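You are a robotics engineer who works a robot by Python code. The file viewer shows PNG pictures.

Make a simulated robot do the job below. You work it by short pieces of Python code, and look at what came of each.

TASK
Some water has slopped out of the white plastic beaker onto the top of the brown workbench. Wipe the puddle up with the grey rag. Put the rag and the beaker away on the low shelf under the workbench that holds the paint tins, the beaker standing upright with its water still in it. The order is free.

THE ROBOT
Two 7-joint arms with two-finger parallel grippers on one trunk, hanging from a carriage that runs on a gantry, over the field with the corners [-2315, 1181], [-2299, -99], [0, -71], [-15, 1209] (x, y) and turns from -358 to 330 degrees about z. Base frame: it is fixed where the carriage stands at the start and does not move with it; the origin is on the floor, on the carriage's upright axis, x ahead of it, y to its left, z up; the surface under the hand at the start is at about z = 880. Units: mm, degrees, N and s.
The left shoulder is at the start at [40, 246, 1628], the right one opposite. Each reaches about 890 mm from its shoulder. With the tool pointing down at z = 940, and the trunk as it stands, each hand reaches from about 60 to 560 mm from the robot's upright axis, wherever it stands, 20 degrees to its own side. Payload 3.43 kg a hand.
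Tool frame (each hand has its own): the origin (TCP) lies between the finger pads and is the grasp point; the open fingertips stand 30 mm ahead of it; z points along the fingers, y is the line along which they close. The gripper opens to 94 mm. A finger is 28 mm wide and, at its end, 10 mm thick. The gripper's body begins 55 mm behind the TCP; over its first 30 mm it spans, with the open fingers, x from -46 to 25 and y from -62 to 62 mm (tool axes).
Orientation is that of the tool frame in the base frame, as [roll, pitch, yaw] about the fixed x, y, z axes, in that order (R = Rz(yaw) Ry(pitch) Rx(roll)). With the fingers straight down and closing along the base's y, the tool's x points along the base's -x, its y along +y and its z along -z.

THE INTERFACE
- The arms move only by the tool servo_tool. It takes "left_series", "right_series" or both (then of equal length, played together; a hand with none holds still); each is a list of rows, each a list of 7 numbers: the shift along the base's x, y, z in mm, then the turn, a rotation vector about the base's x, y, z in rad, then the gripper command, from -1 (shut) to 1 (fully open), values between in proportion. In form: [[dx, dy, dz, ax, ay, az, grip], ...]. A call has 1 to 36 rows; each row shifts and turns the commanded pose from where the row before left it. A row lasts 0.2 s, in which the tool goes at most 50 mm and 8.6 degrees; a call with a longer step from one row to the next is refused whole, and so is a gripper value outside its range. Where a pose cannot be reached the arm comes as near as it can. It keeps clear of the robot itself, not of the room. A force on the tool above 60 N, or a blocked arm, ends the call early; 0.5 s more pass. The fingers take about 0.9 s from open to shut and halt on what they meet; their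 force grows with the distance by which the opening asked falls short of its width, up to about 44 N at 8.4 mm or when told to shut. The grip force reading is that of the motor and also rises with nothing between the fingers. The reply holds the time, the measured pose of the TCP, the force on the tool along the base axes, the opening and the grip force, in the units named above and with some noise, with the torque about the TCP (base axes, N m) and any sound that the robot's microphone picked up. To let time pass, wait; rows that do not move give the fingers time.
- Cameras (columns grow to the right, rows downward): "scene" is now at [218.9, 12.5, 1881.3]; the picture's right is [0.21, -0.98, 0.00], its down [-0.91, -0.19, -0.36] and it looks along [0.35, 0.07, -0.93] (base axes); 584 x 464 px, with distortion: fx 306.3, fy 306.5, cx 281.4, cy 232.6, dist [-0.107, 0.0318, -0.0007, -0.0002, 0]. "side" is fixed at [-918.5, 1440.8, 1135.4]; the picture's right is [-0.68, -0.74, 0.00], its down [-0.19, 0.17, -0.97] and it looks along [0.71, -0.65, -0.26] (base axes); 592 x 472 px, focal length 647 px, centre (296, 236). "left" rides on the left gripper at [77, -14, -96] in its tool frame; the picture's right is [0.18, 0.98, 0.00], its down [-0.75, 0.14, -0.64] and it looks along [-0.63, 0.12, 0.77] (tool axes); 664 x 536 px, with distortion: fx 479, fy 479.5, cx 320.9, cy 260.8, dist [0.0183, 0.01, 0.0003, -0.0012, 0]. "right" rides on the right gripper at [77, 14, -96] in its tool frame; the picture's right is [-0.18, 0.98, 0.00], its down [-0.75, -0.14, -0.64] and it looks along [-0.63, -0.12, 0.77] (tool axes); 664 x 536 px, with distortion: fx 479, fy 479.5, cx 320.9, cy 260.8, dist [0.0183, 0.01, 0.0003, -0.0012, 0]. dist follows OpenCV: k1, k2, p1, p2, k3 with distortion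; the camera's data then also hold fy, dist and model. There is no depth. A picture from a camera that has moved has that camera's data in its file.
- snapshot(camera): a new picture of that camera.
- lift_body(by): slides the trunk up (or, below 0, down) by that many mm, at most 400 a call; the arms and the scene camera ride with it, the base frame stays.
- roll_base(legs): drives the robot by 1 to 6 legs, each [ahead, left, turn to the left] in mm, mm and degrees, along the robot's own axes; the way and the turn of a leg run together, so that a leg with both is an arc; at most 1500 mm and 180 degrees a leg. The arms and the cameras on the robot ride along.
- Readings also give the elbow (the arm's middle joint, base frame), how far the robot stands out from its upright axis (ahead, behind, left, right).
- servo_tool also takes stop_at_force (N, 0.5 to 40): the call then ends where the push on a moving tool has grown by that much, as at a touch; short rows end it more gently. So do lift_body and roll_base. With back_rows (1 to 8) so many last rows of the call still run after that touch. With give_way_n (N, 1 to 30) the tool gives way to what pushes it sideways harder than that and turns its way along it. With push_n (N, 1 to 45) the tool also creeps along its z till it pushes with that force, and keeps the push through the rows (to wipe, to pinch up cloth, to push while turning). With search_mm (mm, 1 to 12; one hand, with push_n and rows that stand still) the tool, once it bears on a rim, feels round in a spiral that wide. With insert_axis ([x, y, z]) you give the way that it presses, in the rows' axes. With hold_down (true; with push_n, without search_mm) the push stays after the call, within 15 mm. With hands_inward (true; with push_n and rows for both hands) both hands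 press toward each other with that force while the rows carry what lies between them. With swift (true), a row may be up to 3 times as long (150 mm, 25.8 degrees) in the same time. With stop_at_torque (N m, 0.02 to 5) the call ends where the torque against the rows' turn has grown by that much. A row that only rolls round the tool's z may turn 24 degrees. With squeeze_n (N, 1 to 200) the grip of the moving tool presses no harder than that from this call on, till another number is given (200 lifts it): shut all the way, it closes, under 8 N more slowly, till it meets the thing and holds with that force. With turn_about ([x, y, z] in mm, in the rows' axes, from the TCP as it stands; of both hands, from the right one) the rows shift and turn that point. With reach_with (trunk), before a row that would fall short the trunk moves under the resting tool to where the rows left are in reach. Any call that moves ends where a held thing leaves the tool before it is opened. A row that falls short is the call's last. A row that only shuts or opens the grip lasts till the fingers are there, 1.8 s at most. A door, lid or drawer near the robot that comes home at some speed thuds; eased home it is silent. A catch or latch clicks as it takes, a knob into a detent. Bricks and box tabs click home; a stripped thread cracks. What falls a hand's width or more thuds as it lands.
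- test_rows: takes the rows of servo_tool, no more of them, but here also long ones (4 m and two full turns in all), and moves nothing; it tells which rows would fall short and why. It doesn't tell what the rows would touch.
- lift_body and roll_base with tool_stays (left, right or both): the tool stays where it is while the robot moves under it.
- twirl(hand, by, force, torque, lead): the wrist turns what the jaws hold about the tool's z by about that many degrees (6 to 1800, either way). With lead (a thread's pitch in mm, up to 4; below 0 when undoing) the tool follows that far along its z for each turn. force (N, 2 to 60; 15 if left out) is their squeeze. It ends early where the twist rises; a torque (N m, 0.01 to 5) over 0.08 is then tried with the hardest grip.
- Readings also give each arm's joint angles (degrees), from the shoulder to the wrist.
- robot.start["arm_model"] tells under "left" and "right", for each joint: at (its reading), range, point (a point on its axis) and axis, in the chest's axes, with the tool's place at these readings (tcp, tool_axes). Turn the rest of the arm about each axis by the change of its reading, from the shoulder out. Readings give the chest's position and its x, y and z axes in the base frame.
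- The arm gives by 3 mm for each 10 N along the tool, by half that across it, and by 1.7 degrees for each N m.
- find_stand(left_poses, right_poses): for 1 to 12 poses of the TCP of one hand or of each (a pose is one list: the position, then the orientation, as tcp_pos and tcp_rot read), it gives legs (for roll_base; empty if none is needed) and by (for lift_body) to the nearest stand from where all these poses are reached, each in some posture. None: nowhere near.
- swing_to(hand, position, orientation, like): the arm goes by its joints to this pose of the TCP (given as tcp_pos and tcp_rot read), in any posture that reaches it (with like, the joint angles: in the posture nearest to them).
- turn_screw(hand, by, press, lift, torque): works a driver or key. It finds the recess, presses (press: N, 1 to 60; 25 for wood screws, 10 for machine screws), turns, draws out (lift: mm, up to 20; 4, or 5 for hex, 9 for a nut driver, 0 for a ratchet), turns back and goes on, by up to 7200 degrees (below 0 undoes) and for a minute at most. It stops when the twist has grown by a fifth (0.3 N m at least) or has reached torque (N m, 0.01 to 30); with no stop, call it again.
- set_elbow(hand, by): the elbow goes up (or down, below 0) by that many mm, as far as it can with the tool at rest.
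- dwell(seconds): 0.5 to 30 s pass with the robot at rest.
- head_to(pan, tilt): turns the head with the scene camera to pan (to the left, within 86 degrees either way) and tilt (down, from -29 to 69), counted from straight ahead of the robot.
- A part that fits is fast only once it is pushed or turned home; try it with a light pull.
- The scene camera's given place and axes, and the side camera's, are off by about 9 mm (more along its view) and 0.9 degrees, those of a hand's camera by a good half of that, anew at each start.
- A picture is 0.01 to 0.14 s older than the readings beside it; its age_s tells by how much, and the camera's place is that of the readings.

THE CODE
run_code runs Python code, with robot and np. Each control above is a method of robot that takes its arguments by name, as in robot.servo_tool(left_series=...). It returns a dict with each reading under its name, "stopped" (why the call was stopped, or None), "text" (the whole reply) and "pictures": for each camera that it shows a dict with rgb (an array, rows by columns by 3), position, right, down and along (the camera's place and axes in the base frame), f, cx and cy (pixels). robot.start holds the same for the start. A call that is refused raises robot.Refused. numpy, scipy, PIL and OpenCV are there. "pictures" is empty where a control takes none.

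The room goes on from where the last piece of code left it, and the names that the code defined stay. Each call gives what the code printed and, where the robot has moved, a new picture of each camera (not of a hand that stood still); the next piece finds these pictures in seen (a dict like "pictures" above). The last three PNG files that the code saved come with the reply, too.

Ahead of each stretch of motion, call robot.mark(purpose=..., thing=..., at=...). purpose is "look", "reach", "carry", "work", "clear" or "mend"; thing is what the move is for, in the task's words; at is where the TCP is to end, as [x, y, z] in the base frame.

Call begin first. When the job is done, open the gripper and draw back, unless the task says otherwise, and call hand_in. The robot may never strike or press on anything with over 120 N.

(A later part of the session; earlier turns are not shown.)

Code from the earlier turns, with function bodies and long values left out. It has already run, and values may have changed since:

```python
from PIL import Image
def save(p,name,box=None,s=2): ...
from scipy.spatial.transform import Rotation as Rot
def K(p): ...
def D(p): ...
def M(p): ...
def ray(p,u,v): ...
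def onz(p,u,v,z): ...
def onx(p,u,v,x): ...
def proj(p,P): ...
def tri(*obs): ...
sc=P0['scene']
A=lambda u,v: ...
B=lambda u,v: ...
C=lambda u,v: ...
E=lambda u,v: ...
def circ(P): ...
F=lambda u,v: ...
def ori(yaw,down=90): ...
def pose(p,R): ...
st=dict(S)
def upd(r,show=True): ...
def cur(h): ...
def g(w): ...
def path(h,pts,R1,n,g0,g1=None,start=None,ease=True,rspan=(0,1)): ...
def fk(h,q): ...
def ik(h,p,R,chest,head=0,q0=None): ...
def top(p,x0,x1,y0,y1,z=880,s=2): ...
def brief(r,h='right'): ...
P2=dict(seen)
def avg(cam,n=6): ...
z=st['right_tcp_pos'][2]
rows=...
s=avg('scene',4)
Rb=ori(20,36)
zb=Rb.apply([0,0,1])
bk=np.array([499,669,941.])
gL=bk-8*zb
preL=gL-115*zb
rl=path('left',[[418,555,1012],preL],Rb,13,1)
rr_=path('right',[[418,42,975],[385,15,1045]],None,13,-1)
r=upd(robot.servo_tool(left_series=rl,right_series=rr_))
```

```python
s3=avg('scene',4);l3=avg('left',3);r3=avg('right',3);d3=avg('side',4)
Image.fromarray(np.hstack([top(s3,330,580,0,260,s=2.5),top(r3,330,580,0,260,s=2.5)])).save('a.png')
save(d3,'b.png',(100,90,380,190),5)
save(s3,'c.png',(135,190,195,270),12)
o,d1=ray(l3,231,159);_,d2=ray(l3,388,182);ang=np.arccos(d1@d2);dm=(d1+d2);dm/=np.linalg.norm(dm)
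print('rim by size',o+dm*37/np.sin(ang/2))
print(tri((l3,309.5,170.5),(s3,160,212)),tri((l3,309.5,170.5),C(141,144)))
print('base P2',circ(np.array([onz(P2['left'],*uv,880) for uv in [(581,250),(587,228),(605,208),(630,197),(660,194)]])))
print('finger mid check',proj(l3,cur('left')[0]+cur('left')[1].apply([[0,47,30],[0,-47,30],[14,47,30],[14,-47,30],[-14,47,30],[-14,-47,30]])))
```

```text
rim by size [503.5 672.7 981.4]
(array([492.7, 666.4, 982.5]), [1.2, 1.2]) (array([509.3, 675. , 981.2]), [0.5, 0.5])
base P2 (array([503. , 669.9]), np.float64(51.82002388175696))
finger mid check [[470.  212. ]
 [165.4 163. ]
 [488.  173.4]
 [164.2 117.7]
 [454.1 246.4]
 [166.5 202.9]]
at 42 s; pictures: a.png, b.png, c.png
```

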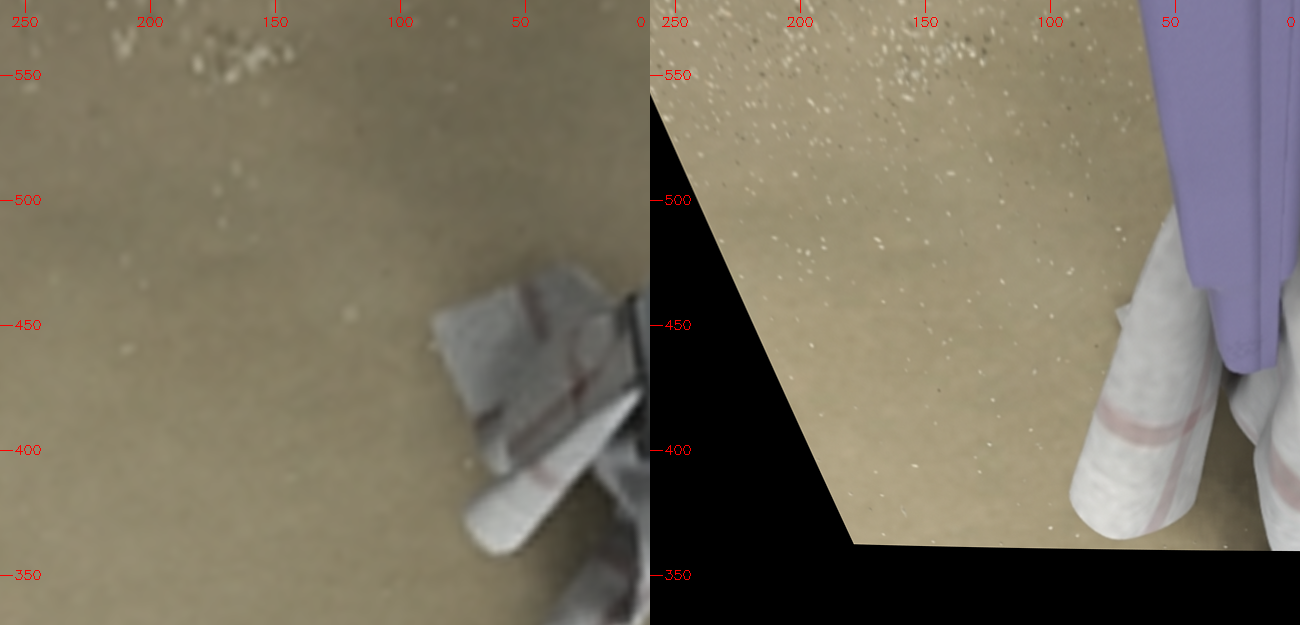

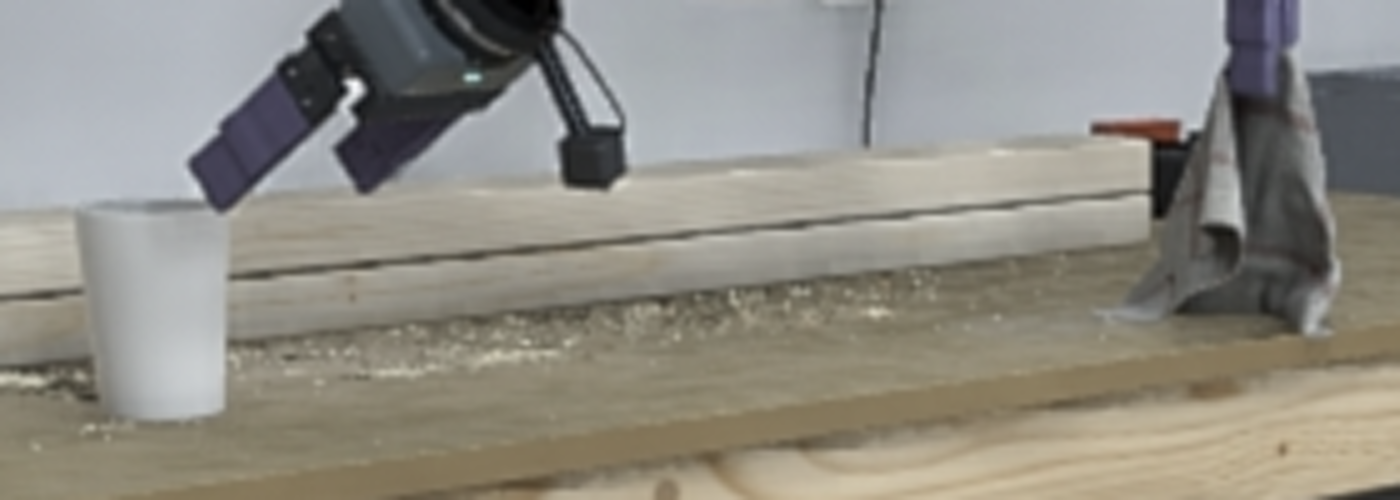

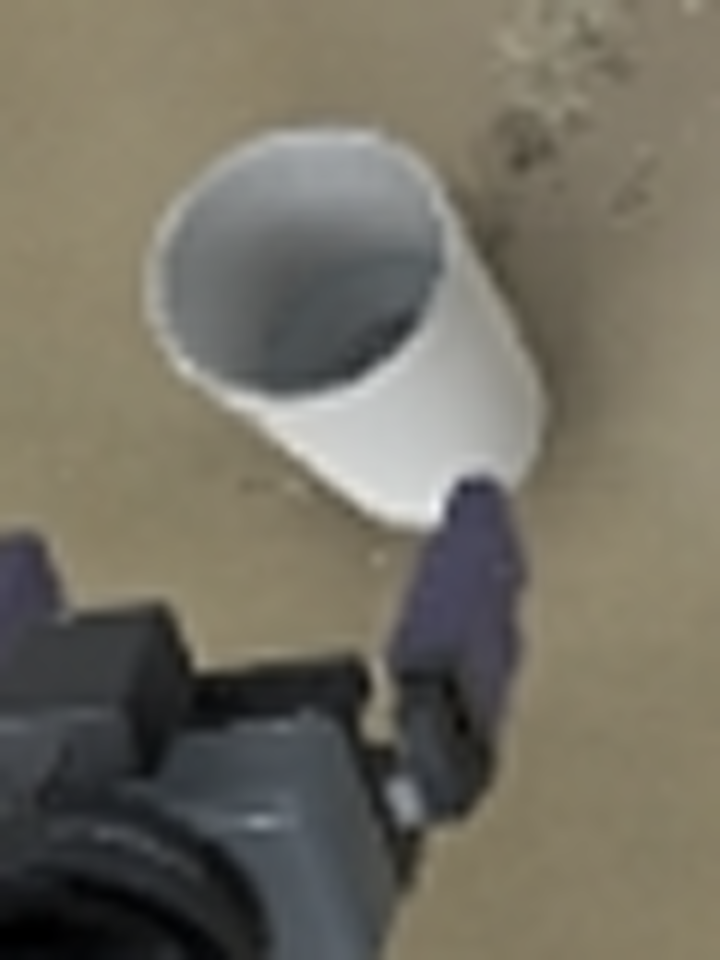

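```python
bk=np.array([502,669.7,941.]);gL=bk-7*zb
robot.mark(purpose='reach',thing='white plastic beaker',at=[float(x) for x in gL])
r=upd(robot.servo_tool(left_series=path('left',[gL],Rb,9,1)),False);brief(r,'left')
Image.fromarray(np.asarray(r['pictures']['left']['rgb']).astype(np.uint8)).save('a.png')
if not r['stopped'] and np.linalg.norm(r['left_wrist_force'])<2.5:
    r=upd(robot.servo_tool(left_series=[[0,0,0,0,0,0,-1]]*2,squeeze_n=14),False);brief(r,'left');print(r['right_gripper_width'],r['right_grasp_force'])
```

```text
None {'left_tcp_pos': [498.4, 667.7, 946.0], 'left_tcp_rot': [180.0, 54.4, -160.0], 'left_wrist_force': [-0.2, -0.4, -1.1], 'left_ft_torque': [-0.03, 0.01, -0.05], 'left_gripper_width': 94.0, 'left_grasp_force': 0.1, 'left_joint angles': [-8.7, 4.9, 12.1, 87.1, 3.5, -25.9, 8.8], 'left_elbow': [13.8, 530.4, 1152.9]} [-5.8, 246.8, 1489.4] [-3.1, 246.2, 0.2]
Traceback (most recent call last):
  File "code18", line 5, in <module>
    Image.fromarray(np.asarray(r['pictures']['left']['rgb']).astype(np.uint8)).save('a.png')
                               ~~~~~~~~~~~~~^^^^^^^^
KeyError: 'left'
at 44 s; pictures: scene, left, side
```

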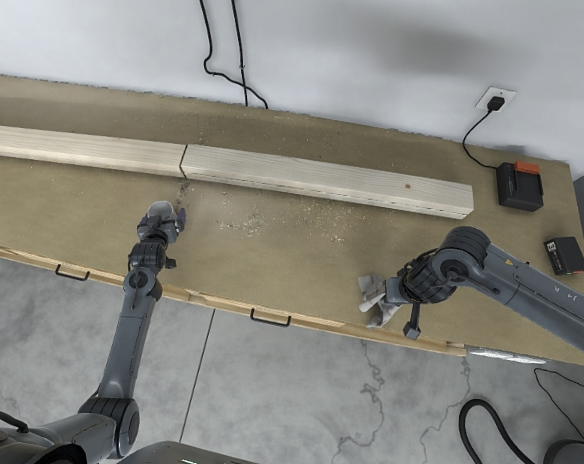

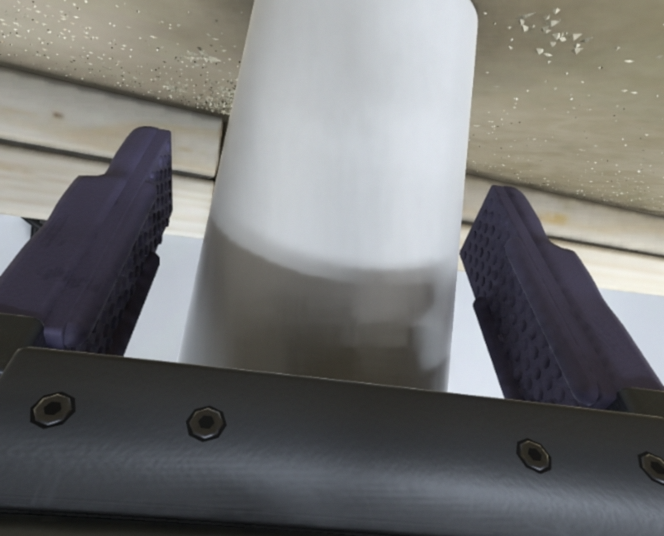

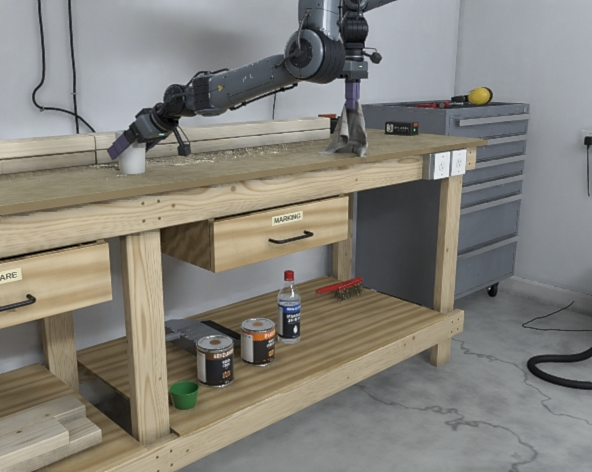

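```python
Lpre=seen['left']
r=upd(robot.servo_tool(left_series=[[0,0,0,0,0,0,-1]]*3,squeeze_n=14),False);brief(r,'left');print(r['right_gripper_width'],r['right_grasp_force'])
grasp=cur('left')
```

```text
None {'left_tcp_pos': [497.1, 666.4, 946.5], 'left_tcp_rot': [179.9, 54.4, -160.1], 'left_wrist_force': [0.2, -0.3, -0.5], 'left_mean force': [-0.08, -0.16, -0.06], 'left_ft_torque': [-0.01, 0.0, 0.0], 'left_gripper_width': 73.9, 'left_grasp_force': 11.8, 'left_joint angles': [-8.8, 4.9, 12.1, 87.2, 3.5, -26.0, 8.8], 'left_elbow': [14.0, 530.6, 1152.4]} [-5.7, 246.9, 1489.3] [-3.1, 246.2, 0.2]
7.1 25.2
at 46 s; pictures: scene, left, side
```

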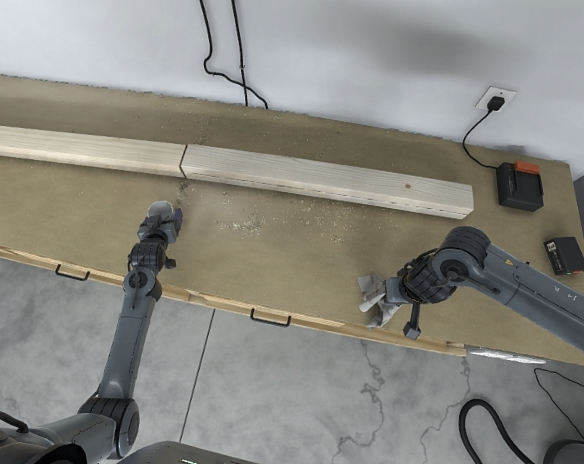

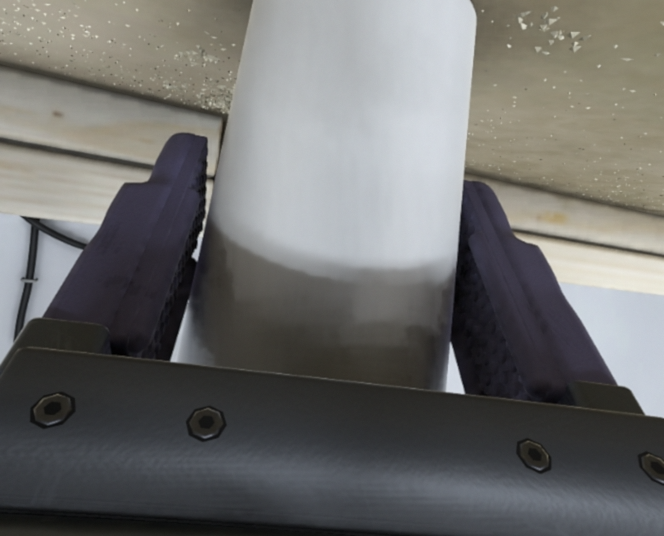

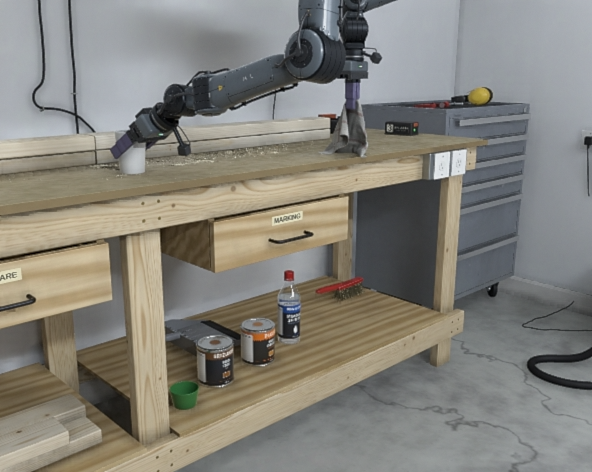

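```python
ch=np.array(st['chest position'])
Rr=ori(0,52);pr=np.array([410,25,1108.])
e,q,el,wr=ik('right',pr,Rr,ch);print(e,q,el,wr)
e,q,el,wr=ik('right',pr,Rr,ch,q0=[0,20,-25,115,-20,-70,30]);print(e,q,el,wr)
q0=np.array(st['right_joint angles'])
for s in np.linspace(0,1,7):
    p,R,pts=fk('right',q0+(q-q0)*s);print(p+ch,np.round(R[:,2]*100),pts[3]+ch)
qR=q
Rl=Rot.from_euler('z',-32,degrees=True)*grasp[1];pl=np.array([440,375,995.])
print(ik('left',pl,Rl,ch,q0=st['left_joint angles']))
for z in (0,300,500,600): print('vac',onz(sc,480,440,z),onz(sc,515,425,z))
rl=path('left',[[495,663,975],[480,600,995],pl],Rl,20,-1,rspan=(0.1,1))
print(np.array(rl)[:,:3]);print(robot.test_rows(left_series=rl)['text'])
```

```text
0.0 [-18.3  16.7 -12.  130.9   3.5 -73.   17.1] [ -39.2  -90.3 1169.9] [ 293.    25.  1257.7]
0.0 [-16.4  23.3 -11.6 130.9 -12.2 -72.9  37.4] [ -24.9 -127.8 1179.9] [ 293.    25.  1257.7]
[ 383.5   11.5 1044.1] [  -0.   -0. -100.] [ 264.  -232.5 1396.5]
[ 386.   125.4 1047.8] [ 14.  26. -95.] [ 251.9 -213.8 1339.8]
[ 393.6  205.7 1079.2] [ 29.  46. -84.] [ 223.2 -195.4 1285.3]
[ 412.9  234.8 1118.2] [ 46.  52. -72.] [ 178.4 -177.6 1238. ]
[ 436.2  207.3 1141.6] [ 61.  44. -66.] [ 119.8 -160.4 1202.2]
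[ 442.6  131.1 1136.4] [ 68.  25. -69.] [  50.6 -143.9 1181.8]
[ 410.   25. 1108.] [ 62.  -0. -79.] [ -24.9 -127.8 1179.9]
(0.0, array([-21.4,  -0.5, -13.3, 106.7,   3.8, -31.3,  -6.2]), array([ -61. ,  482.7, 1162.9]), array([ 288.9,  407.1, 1105.6]))
vac [  -49.9 -1172.1     0. ] [   59.9 -1375.      0. ]
vac [  -7.1 -983.2  300. ] [   85.2 -1153.8   300. ]
vac [  21.5 -857.3  500. ] [  102.1 -1006.3   500. ]
vac [  35.8 -794.3  600. ] [ 110.6 -932.5  600. ]
[[ -0.1  -0.    2.4]
 [ -0.3  -0.3   7.1]
 [ -0.7  -1.1  10.6]
 [ -1.3  -2.5   9.4]
 [ -2.8  -9.6   7.5]
 [ -4.7 -19.8   6.9]
 [ -5.5 -25.1   4.2]
 [ -4.8 -23.    0.3]
 [ -4.9 -23.8   0. ]
 [ -4.9 -24.5   0. ]
 [ -4.7 -24.7   0. ]
 [ -4.5 -24.3   0. ]
 [ -4.1 -23.3   0. ]
 [ -3.6 -21.6   0. ]
 [ -3.1 -19.5   0. ]
 [ -2.6 -16.7   0. ]
 [ -2.  -13.5   0. ]
 [ -1.4 -10.    0. ]
 [ -0.8  -6.1   0. ]
 [ -0.3  -2.1   0. ]]
every row is in reach
at 46 s; pictures: scene, side
```

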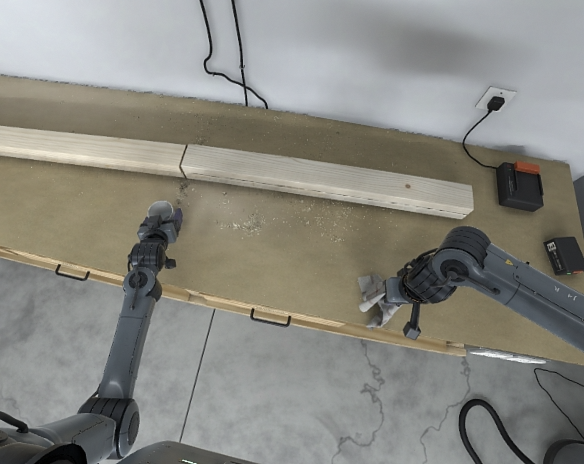

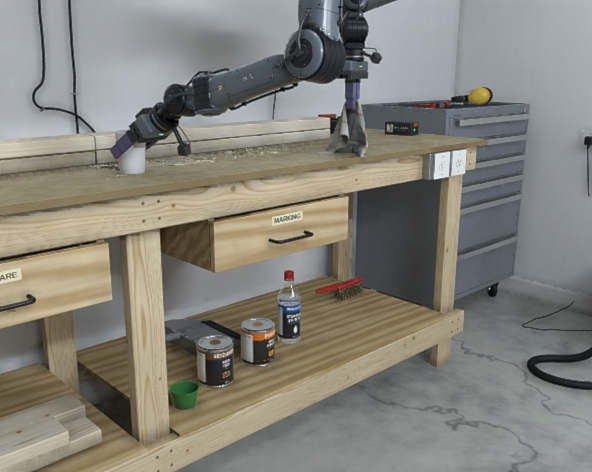

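```python
rl=path('left',[[495,663,975],[480,600,995],pl],Rl,22,-1,rspan=(0.1,1))
rr_=path('right',[pr],Rr,22,-1)
print(robot.test_rows(left_series=rl,right_series=rr_)['text'])
robot.mark(purpose='carry',thing='white plastic beaker and grey rag',at=[float(x) for x in pl])
r=upd(robot.servo_tool(left_series=rl,right_series=rr_))
```

```text
every row is in reach
time_s: 50.9
left_tcp_pos: [439.1, 375.2, 993.7]
left_tcp_rot: [179.8, 54.0, 167.9]
left_wrist_force: [-0.7, -0.6, -1.5]
left_ft_torque: [-0.03, -0.02, -0.03]
left_gripper_width: 73.9
left_grasp_force: 12.1
left_joint angles: [-21.6, -1.9, -12.7, 106.5, 3.6, -31.6, -7.7]
left_elbow: [-61.9, 476.4, 1161.8]
right_tcp_pos: [410.4, 24.9, 1107.3]
right_tcp_rot: [180.0, 38.0, -179.9]
right_wrist_force: [-0.1, 0.2, -0.5]
right_ft_torque: [0.03, -0.02, 0.03]
right_gripper_width: 7.0
right_grasp_force: 25.0
right_joint angles: [64.8, 60.7, -98.7, 130.2, -42.8, -61.0, 133.5]
right_elbow: [206.3, -276.2, 1401.1]
left joints allow a turn about the tool's z of: [260.0, -20.0]
right joints allow a turn about the tool's z of: [210.0, -330.0]
trunk travel left (down, up): [-642.0, 139.0]
robot x, y, heading: [-3.1, 246.2, 0.2]
stands out: [486.0, 121.0, 305.0, 595.0]
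chest position: [-5.8, 246.8, 1489.3]
chest axes: [[1.0, 0.0031, -0.0001], [-0.0031, 1.0, 0.0], [0.0001, 0.0, 1.0]]
head pan, tilt: [11.8, 68.8]
at 51 s; pictures: scene, right, left, side
```

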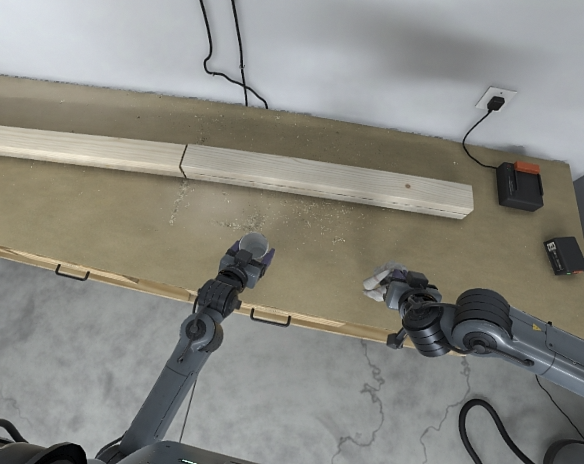

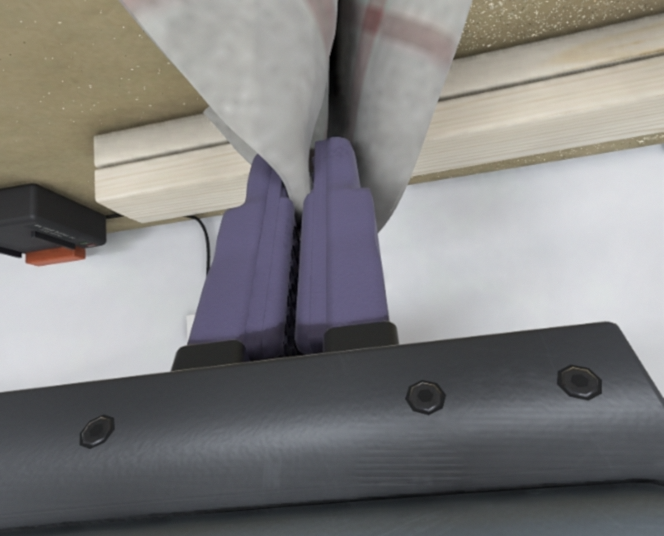

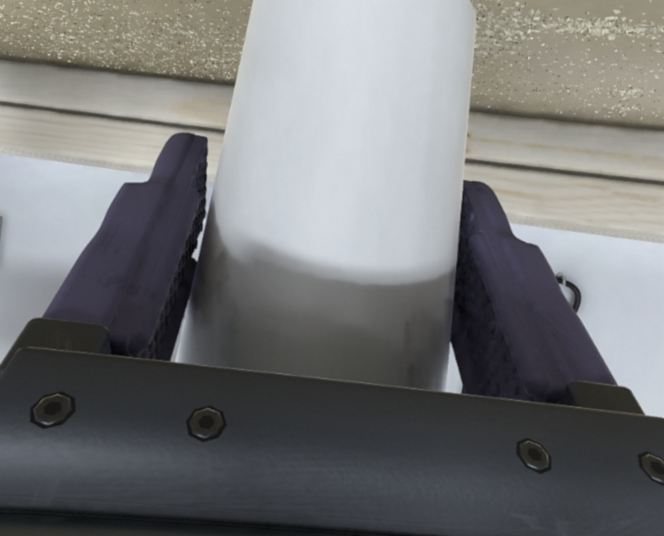

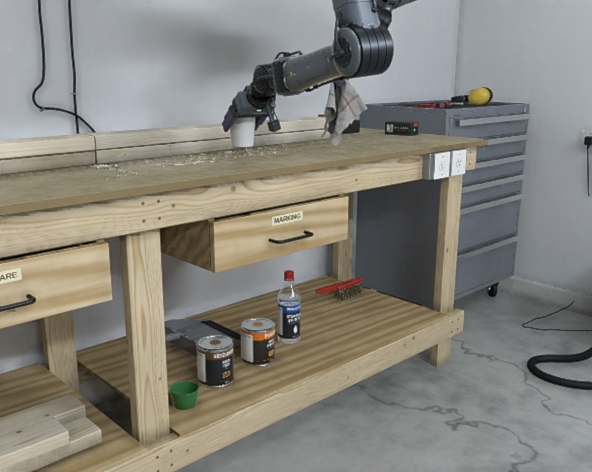

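```python
robot.mark(purpose='carry',thing='white plastic beaker and grey rag',at=[195,75,994])
r=upd(robot.set_elbow(hand='right',by=-225),False);brief(r)
r=upd(robot.roll_base(legs=[[-245,-300,0]]))
```

```text
None {'right_tcp_pos': [410.5, 24.8, 1107.7], 'right_tcp_rot': [-179.9, 37.9, -179.9], 'right_wrist_force': [0.4, 0.3, -0.6], 'right_ft_torque': [-0.04, 0.03, 0.0], 'right_gripper_width': 7.0, 'right_grasp_force': 24.8, 'right_joint angles': [-13.7, 29.3, -12.2, 130.8, -25.4, -72.3, 55.0], 'right_elbow': [-5.2, -160.3, 1189.8]} [-5.7, 246.7, 1489.7] [-3.1, 246.2, 0.2]
time_s: 56.8
left_tcp_pos: [192.3, 69.6, 994.1]
left_tcp_rot: [179.9, 54.0, 167.8]
left_wrist_force: [0.5, -0.6, -1.5]
left_ft_torque: [0.02, -0.03, 0.0]
left_gripper_width: 73.9
left_grasp_force: 12.8
left_joint angles: [-21.5, -1.9, -12.7, 106.4, 3.6, -31.5, -7.7]
left_elbow: [-311.2, 172.0, 1163.0]
right_tcp_pos: [160.2, -279.3, 1106.5]
right_tcp_rot: [-180.0, 38.0, 180.0]
right_wrist_force: [-1.0, -0.1, 0.4]
right_ft_torque: [0.02, -0.01, 0.02]
right_gripper_width: 7.0
right_grasp_force: 24.8
right_joint angles: [-13.7, 29.5, -12.3, 130.8, -25.3, -72.2, 55.2]
right_elbow: [-255.6, -463.0, 1191.6]
trunk travel left (down, up): [-642.0, 139.0]
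robot x, y, heading: [-255.1, -56.2, -0.1]
stands out: [486.0, 121.0, 305.0, 483.0]
chest position: [-255.3, -55.8, 1488.7]
chest axes: [[1.0, 0.0015, -0.0002], [-0.0015, 1.0, -0.0002], [0.0002, 0.0002, 1.0]]
head pan, tilt: [11.8, 68.8]
at 57 s; pictures: scene, right, left, side
```

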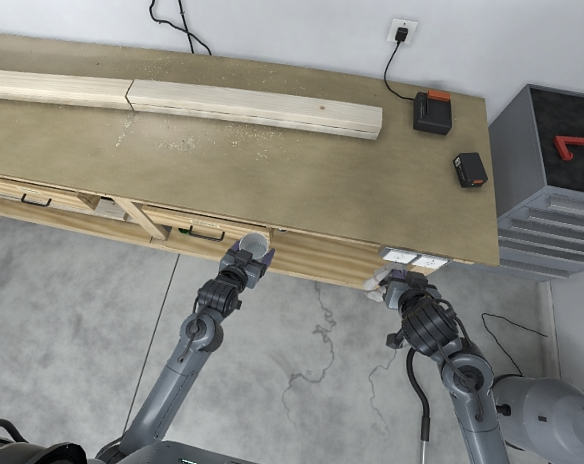

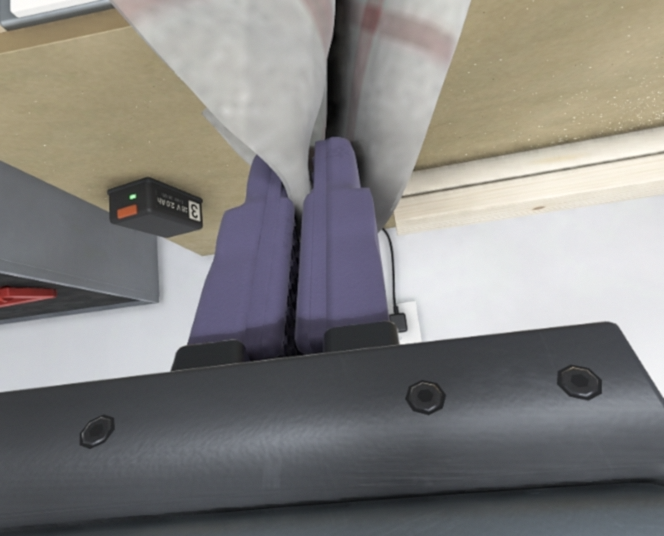

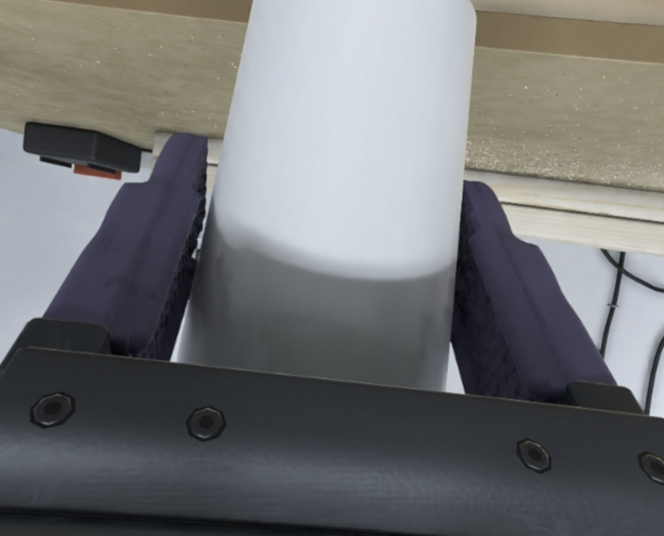

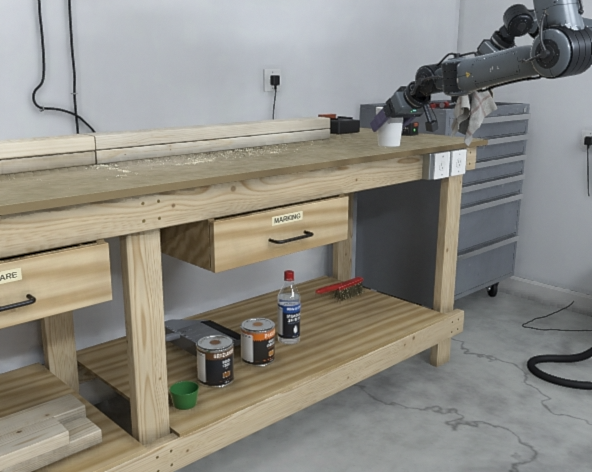

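```python
s4=avg('scene',4);d4=avg('side',3)
for z in (0,300,500,600): print('vac',onz(s4,490,410,z),onz(s4,527,420,z),onz(s4,505,410,z))
print('wand',onz(s4,424,450,20),'hose',onz(s4,410,360,20),onz(sc,412,400,20))
for z in (210,228,245): print('shelf edge',z,onz(s4,300,275.5,z),onz(s4,350,286,z),onz(s4,180,251,z),'| side',onz(*B(640,436),z))
print('rag',tri((s4,385,265),(d4,456,105)))
save(s4,'a.png',(150,200,584,464),3)
Image.fromarray(top(s4,300,720,-450,800,s=1.1)).save('b.png')
save(d4,'c.png',(240,70,520,200),5)
```

```text
vac [ -131.3 -1193.2    -0. ] [ -145.6 -1394.7     0. ] [ -117.6 -1275.8     0. ]
vac [-114.8 -995.2  300. ] [ -126.6 -1162.    300. ] [ -103.4 -1063.6   300. ]
vac [-103.8 -863.2  500. ] [ -114.  -1006.9   500. ] [ -94.  -922.1  500. ]
vac [ -98.3 -797.2  600. ] [-107.6 -929.3  600. ] [ -89.3 -851.3  600. ]
wand [-373.2 -842.8   20. ] hose [  45.1 -731.    20. ] [  92.3 -761.7   20. ]
shelf edge 210 [337.3 -61.5 210. ] [ 335.2 -320.3  210. ] [333.6 584.7 210. ] | side [387.1 173.5 210. ]
shelf edge 228 [332.9 -61.2 228. ] [ 330.9 -317.1  228. ] [329.3 577.3 228. ] | side [361.7 198.1 228. ]
shelf edge 245 [328.8 -61.  245. ] [ 326.8 -314.   245. ] [325.2 570.4 245. ] | side [337.7 221.4 245. ]
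rag (array([ 212. , -251.2, 1018.2]), [3.5, 3.5])
at 60 s; pictures: a.png, b.png, c.png
```

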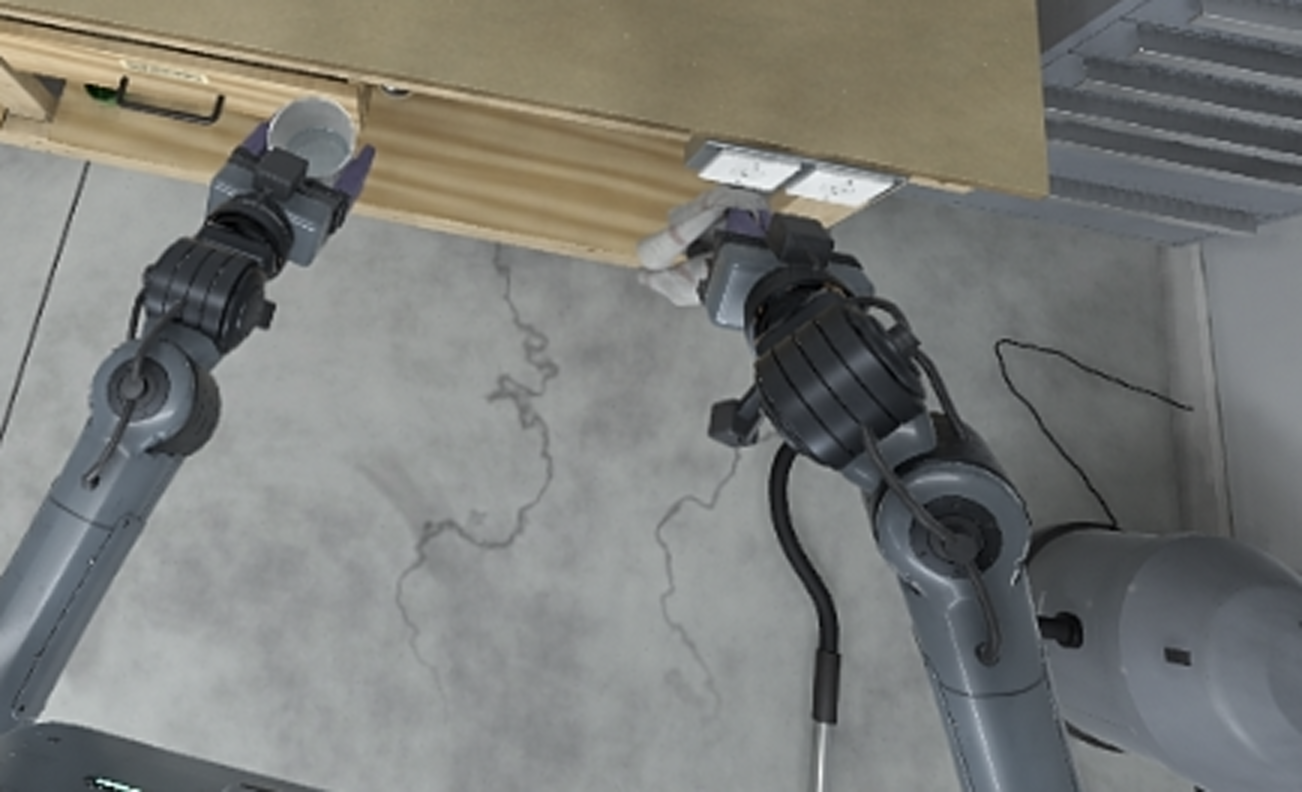

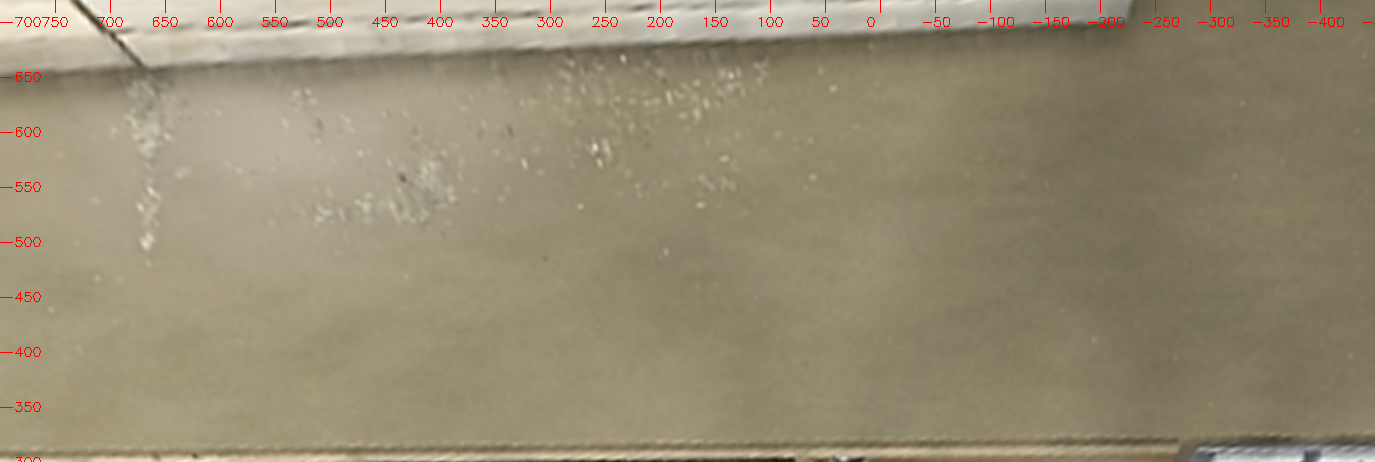

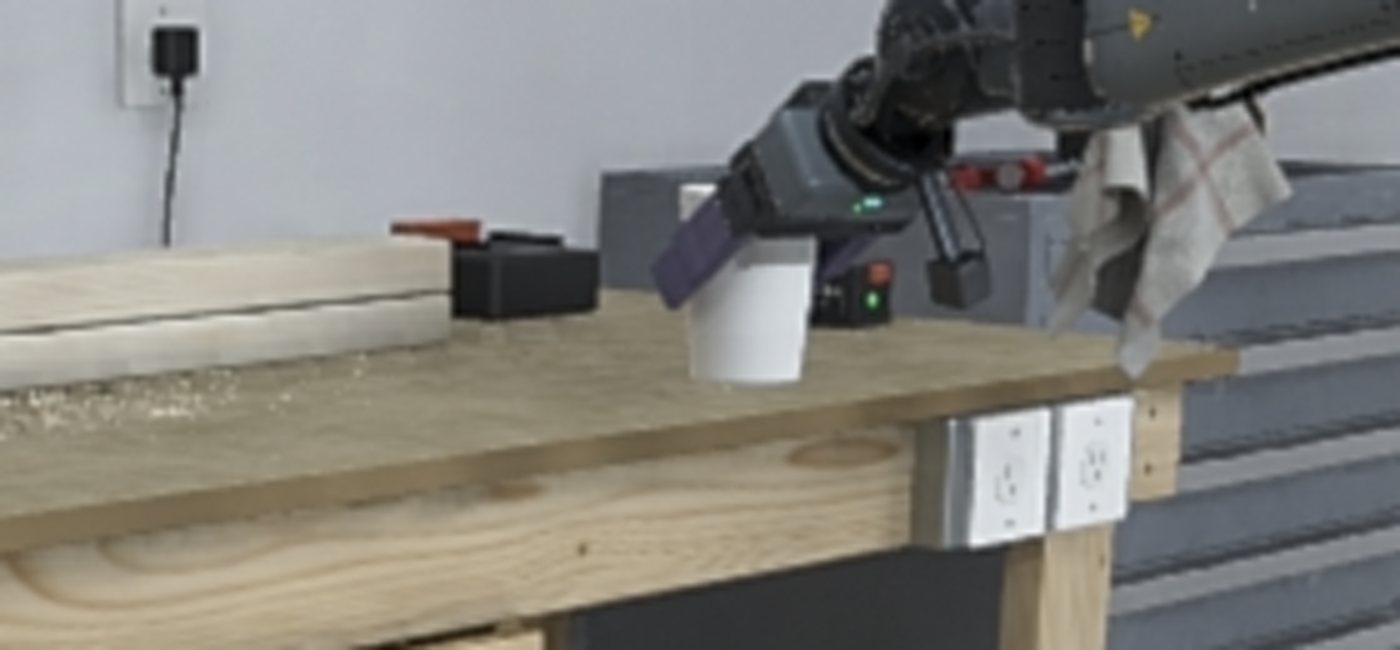

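```python
robot.mark(purpose='carry',thing='white plastic beaker and grey rag',at=[192,70,374])
r=upd(robot.lift_body(by=-400),False);brief(r,'left')
if not r['stopped']:
    r=upd(robot.lift_body(by=-220))
```

```text
None {'left_tcp_pos': [189.9, 70.2, 592.6], 'left_tcp_rot': [179.8, 54.0, 167.8], 'left_wrist_force': [0.5, 0.1, -2.5], 'left_ft_torque': [0.04, 0.04, -0.03], 'left_gripper_width': 73.9, 'left_grasp_force': 12.4, 'left_joint angles': [-21.6, -1.8, -12.8, 106.5, 3.8, -31.6, -7.7], 'left_elbow': [-311.8, 170.2, 765.6]} [-254.3, -55.4, 1088.7] [-255.4, -56.5, -0.1]
time_s: 69.1
left_tcp_pos: [191.4, 69.4, 373.9]
left_tcp_rot: [179.9, 54.0, 167.8]
left_wrist_force: [0.1, -0.3, -1.9]
left_ft_torque: [-0.03, 0.02, -0.01]
left_gripper_width: 73.9
left_grasp_force: 12.2
left_joint angles: [-21.5, -1.8, -12.8, 106.5, 3.7, -31.7, -7.7]
left_elbow: [-310.4, 172.8, 544.8]
right_tcp_pos: [159.9, -278.7, 488.2]
right_tcp_rot: [-179.9, 38.0, 180.0]
right_wrist_force: [0.3, 0.2, -0.7]
right_ft_torque: [0.01, 0.0, 0.01]
right_gripper_width: 7.0
right_grasp_force: 25.1
right_joint angles: [-13.7, 29.3, -12.0, 130.9, -25.5, -72.3, 55.1]
right_elbow: [-253.8, -461.1, 572.7]
trunk travel left (down, up): [-22.0, 759.0]
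robot x, y, heading: [-255.5, -56.5, -0.1]
stands out: [486.0, 121.0, 305.0, 482.0]
chest position: [-254.7, -56.8, 869.0]
chest axes: [[1.0, 0.0015, 0.0001], [-0.0015, 1.0, -0.0002], [-0.0001, 0.0002, 1.0]]
head pan, tilt: [11.8, 68.8]
at 69 s; pictures: scene, right, left, side
```

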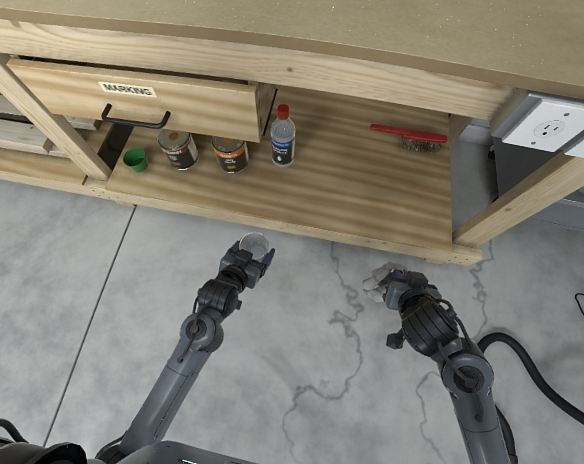

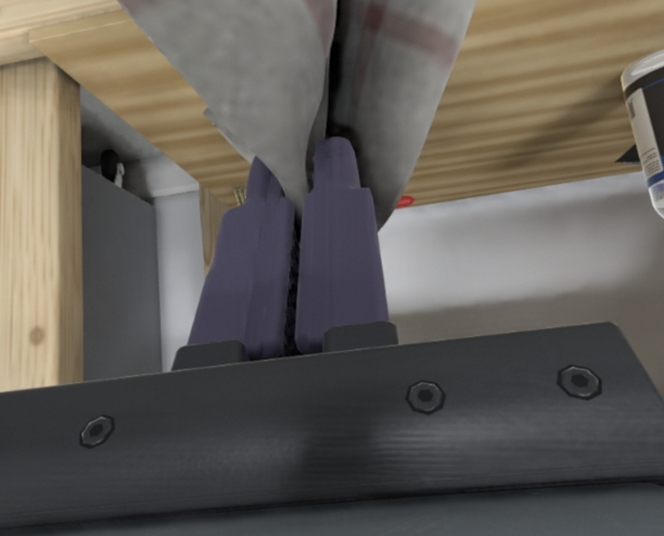

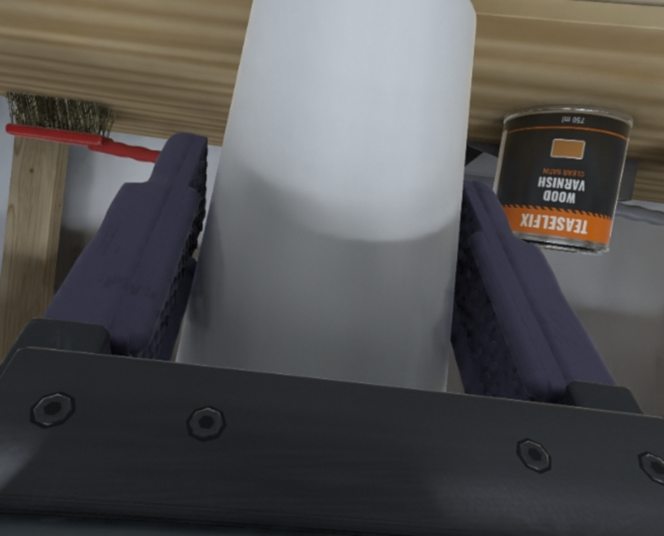

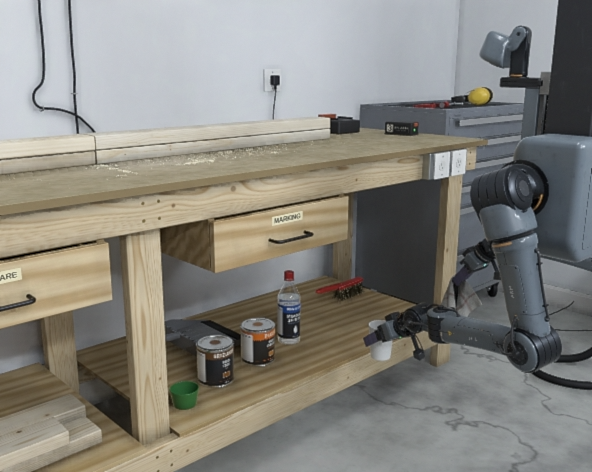

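```python
s5=avg('scene',3);d5=avg('side',3);r5=seen['right'];l5=seen['left']
print('bottle cap',tri((s5,283,108),B(567,124)))
print('cup top',tri((s5,133.5,156),B(252,472)))
print('shelf corner L',tri((s5,106,189),B(240,612)))
print('shelf corner R',tri((s5,453,254),(r5,28,32)),tri((s5,453,254),B(1037,257)))
print('brush tip',tri((s5,370,126),B(648,185)),'end',tri((s5,447,138),B(790,148),(l5,6,129)))
print('rag bottom',onx(d5,466,320,170))
Image.fromarray(top(s5,250,1000,-650,750,z=235,s=1)).save('a.png')
save(s5,'b.png',(220,90,500,320),4)
```

```text
bottle cap (array([585.4,  85.9, 473. ]), [10.0, 10.0])
cup top (array([464.2, 580.9, 277.8]), [9.6, 9.6])
shelf corner L (array([350.2, 667.7, 221.9]), [11.4, 11.4])
shelf corner R (array([ 344.2, -513.7,  231.2]), [0.1, 0.1]) (array([ 359.4, -508.3,  227.6]), [15.5, 15.5])
brush tip (array([ 738.3, -189.9,  295.6]), [10.4, 10.4]) end (array([ 749.2, -468. ,  286.3]), [1.6, 5.9, 5.4])
rag bottom [ 170.  -316.8  321.9]
at 72 s; pictures: a.png, b.png
```

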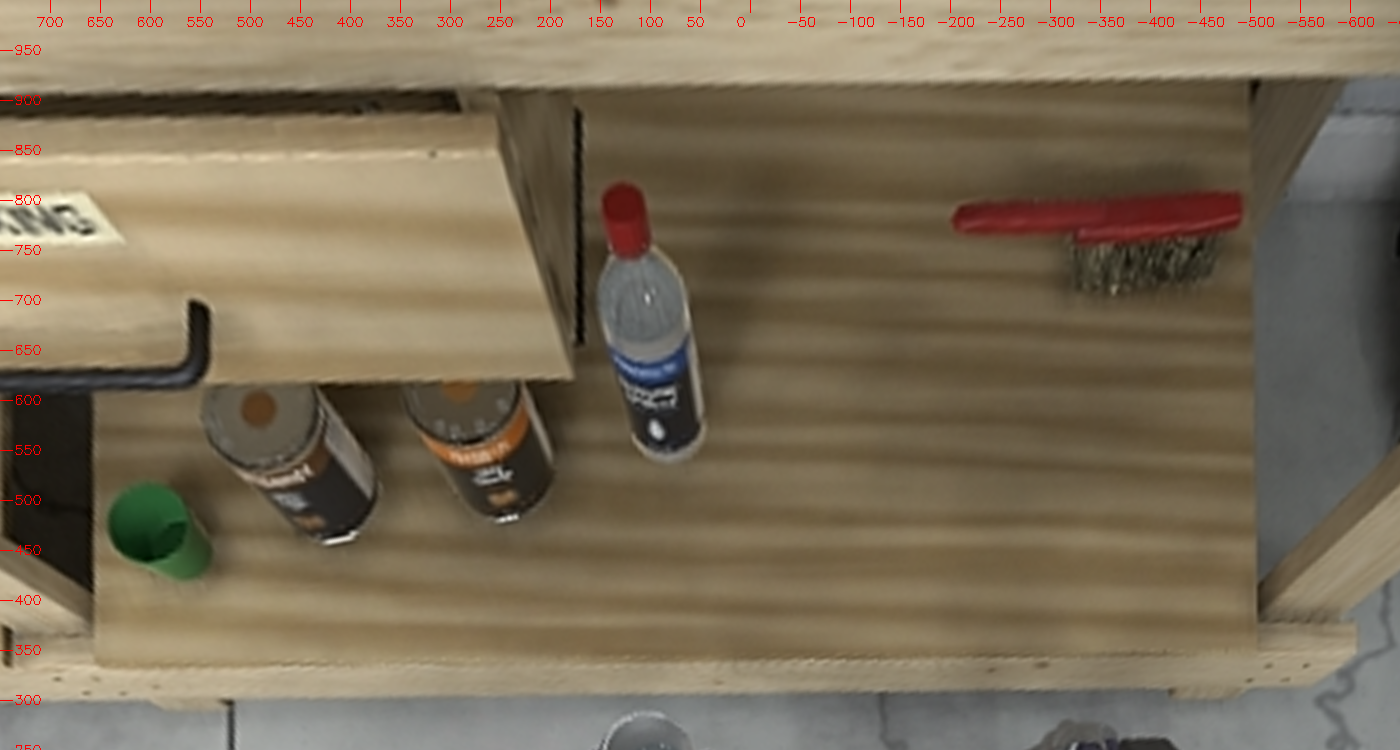

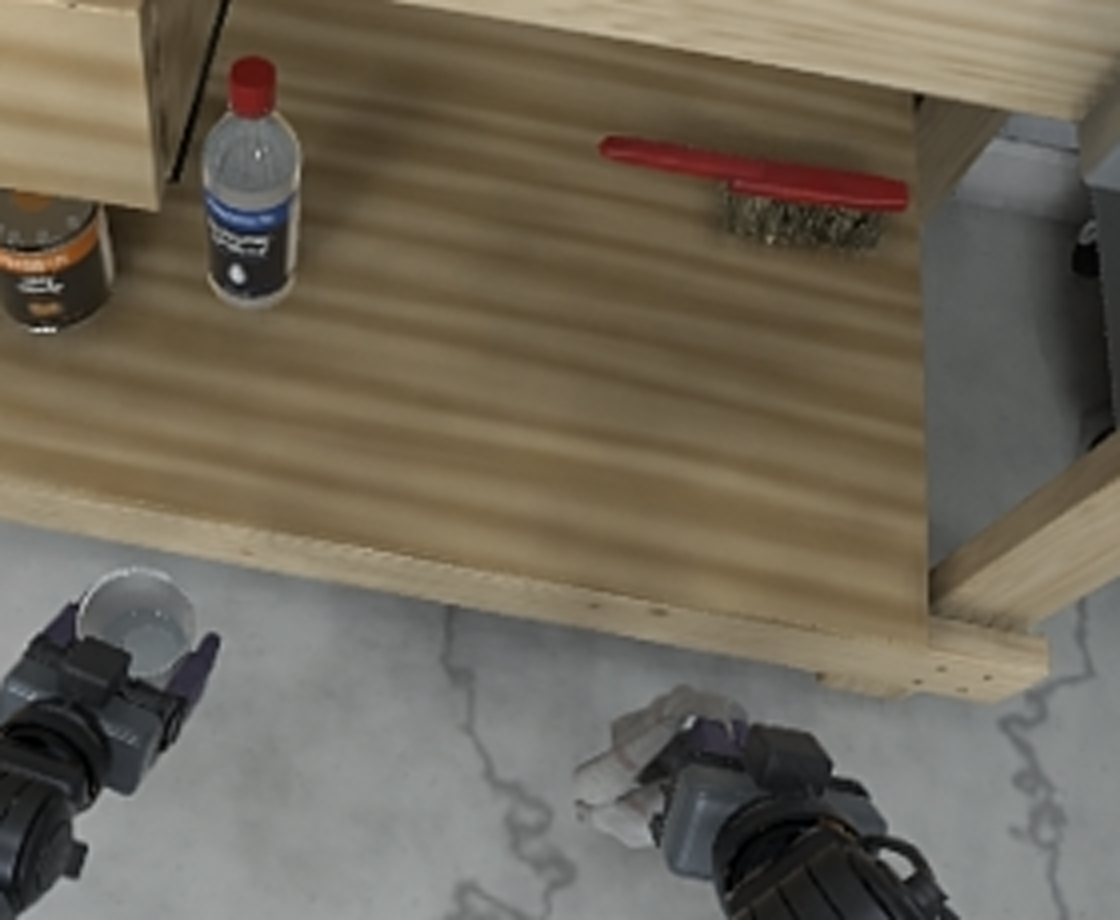

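```python
chn=np.array([-65,-57,869.])
print(ik('left',[450,-12,296],Rl,chn,q0=st['left_joint angles']));print(ik('right',[530,-285,285],Rr,chn,q0=st['right_joint angles']))
robot.mark(purpose='carry',thing='white plastic beaker and grey rag',at=[450,-12,297])
r=upd(robot.roll_base(legs=[[190,0,0]]),False);brief(r,'left');brief(r)
if not r['stopped']:
    Rl2=Rot.from_euler('z',-37,degrees=True)*grasp[1]
    rl=path('left',[[432,8,352],[450,-12,318]],Rl2,15,-1)
    rr_=path('right',[[480,-283,452],[522,-285,385],[530,-285,288]],None,15,-1)
    t=robot.test_rows(left_series=rl,right_series=rr_)['text'];print(t)
    if t.startswith('every row'):
        r=upd(robot.servo_tool(left_series=rl,right_series=rr_))
```

```text
(0.0, array([ -4.9, -10. , -16.1,  76.1,   9.7, -18.5, -10.2]), array([-23.5, 121.5, 535.6]), array([298.9,  20.1, 406.6]))
(0.0, array([ 16.1,  18.1, -30.6,  67.4,  -4.3, -39.4,  37.6]), array([  91.5, -393.1,  562.3]), array([ 413. , -285. ,  434.7]))
None {'left_tcp_pos': [386.0, 70.3, 374.2], 'left_tcp_rot': [179.7, 54.0, 167.8], 'left_wrist_force': [-0.9, 0.2, -1.1], 'left_ft_torque': [-0.01, 0.0, 0.03], 'left_gripper_width': 73.9, 'left_grasp_force': 12.6, 'left_joint angles': [-21.5, -1.8, -12.7, 106.4, 3.7, -31.5, -7.6], 'left_elbow': [-118.0, 173.5, 542.5]} [-60.6, -57.3, 870.1] [-63.4, -57.4, 0.1]
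None {'right_tcp_pos': [354.8, -278.3, 488.2], 'right_tcp_rot': [-180.0, 38.2, -180.0], 'right_wrist_force': [0.3, -0.5, 0.4], 'right_ft_torque': [-0.01, 0.02, 0.0], 'right_gripper_width': 7.0, 'right_grasp_force': 24.9, 'right_joint angles': [-13.6, 29.4, -12.3, 130.8, -25.3, -72.3, 55.1], 'right_elbow': [-64.0, -461.8, 571.3]} [-60.6, -57.3, 870.1] [-63.4, -57.4, 0.1]
every row is in reach
time_s: 78.1
left_tcp_pos: [445.6, -12.9, 317.7]
left_tcp_rot: [-179.8, 54.3, 163.3]
left_wrist_force: [0.6, 0.5, -1.9]
left_ft_torque: [0.0, 0.03, 0.01]
left_gripper_width: 73.9
left_grasp_force: 13.3
left_joint angles: [-6.8, -7.5, -16.9, 82.6, 5.2, -23.6, -9.8]
left_elbow: [-31.9, 139.8, 533.2]
right_tcp_pos: [526.5, -286.8, 287.6]
right_tcp_rot: [-179.9, 38.1, 180.0]
right_wrist_force: [-0.7, 0.3, 0.8]
right_ft_torque: [0.02, 0.01, -0.03]
right_gripper_width: 7.0
right_grasp_force: 25.2
right_joint angles: [16.0, 20.3, -32.7, 69.3, -5.0, -39.8, 41.0]
right_elbow: [92.2, -405.9, 564.7]
left joints allow a turn about the tool's z of: [290.0, -10.0]
right joints allow a turn about the tool's z of: [110.0, -310.0]
trunk travel left (down, up): [-22.0, 759.0]
robot x, y, heading: [-63.3, -57.4, 0.1]
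stands out: [620.0, 94.0, 311.0, 428.0]
chest position: [-63.2, -56.2, 868.6]
chest axes: [[1.0, 0.0015, 0.0], [-0.0015, 1.0, 0.0], [0.0, 0.0, 1.0]]
head pan, tilt: [11.8, 68.8]
at 78 s; pictures: scene, right, left, side
```

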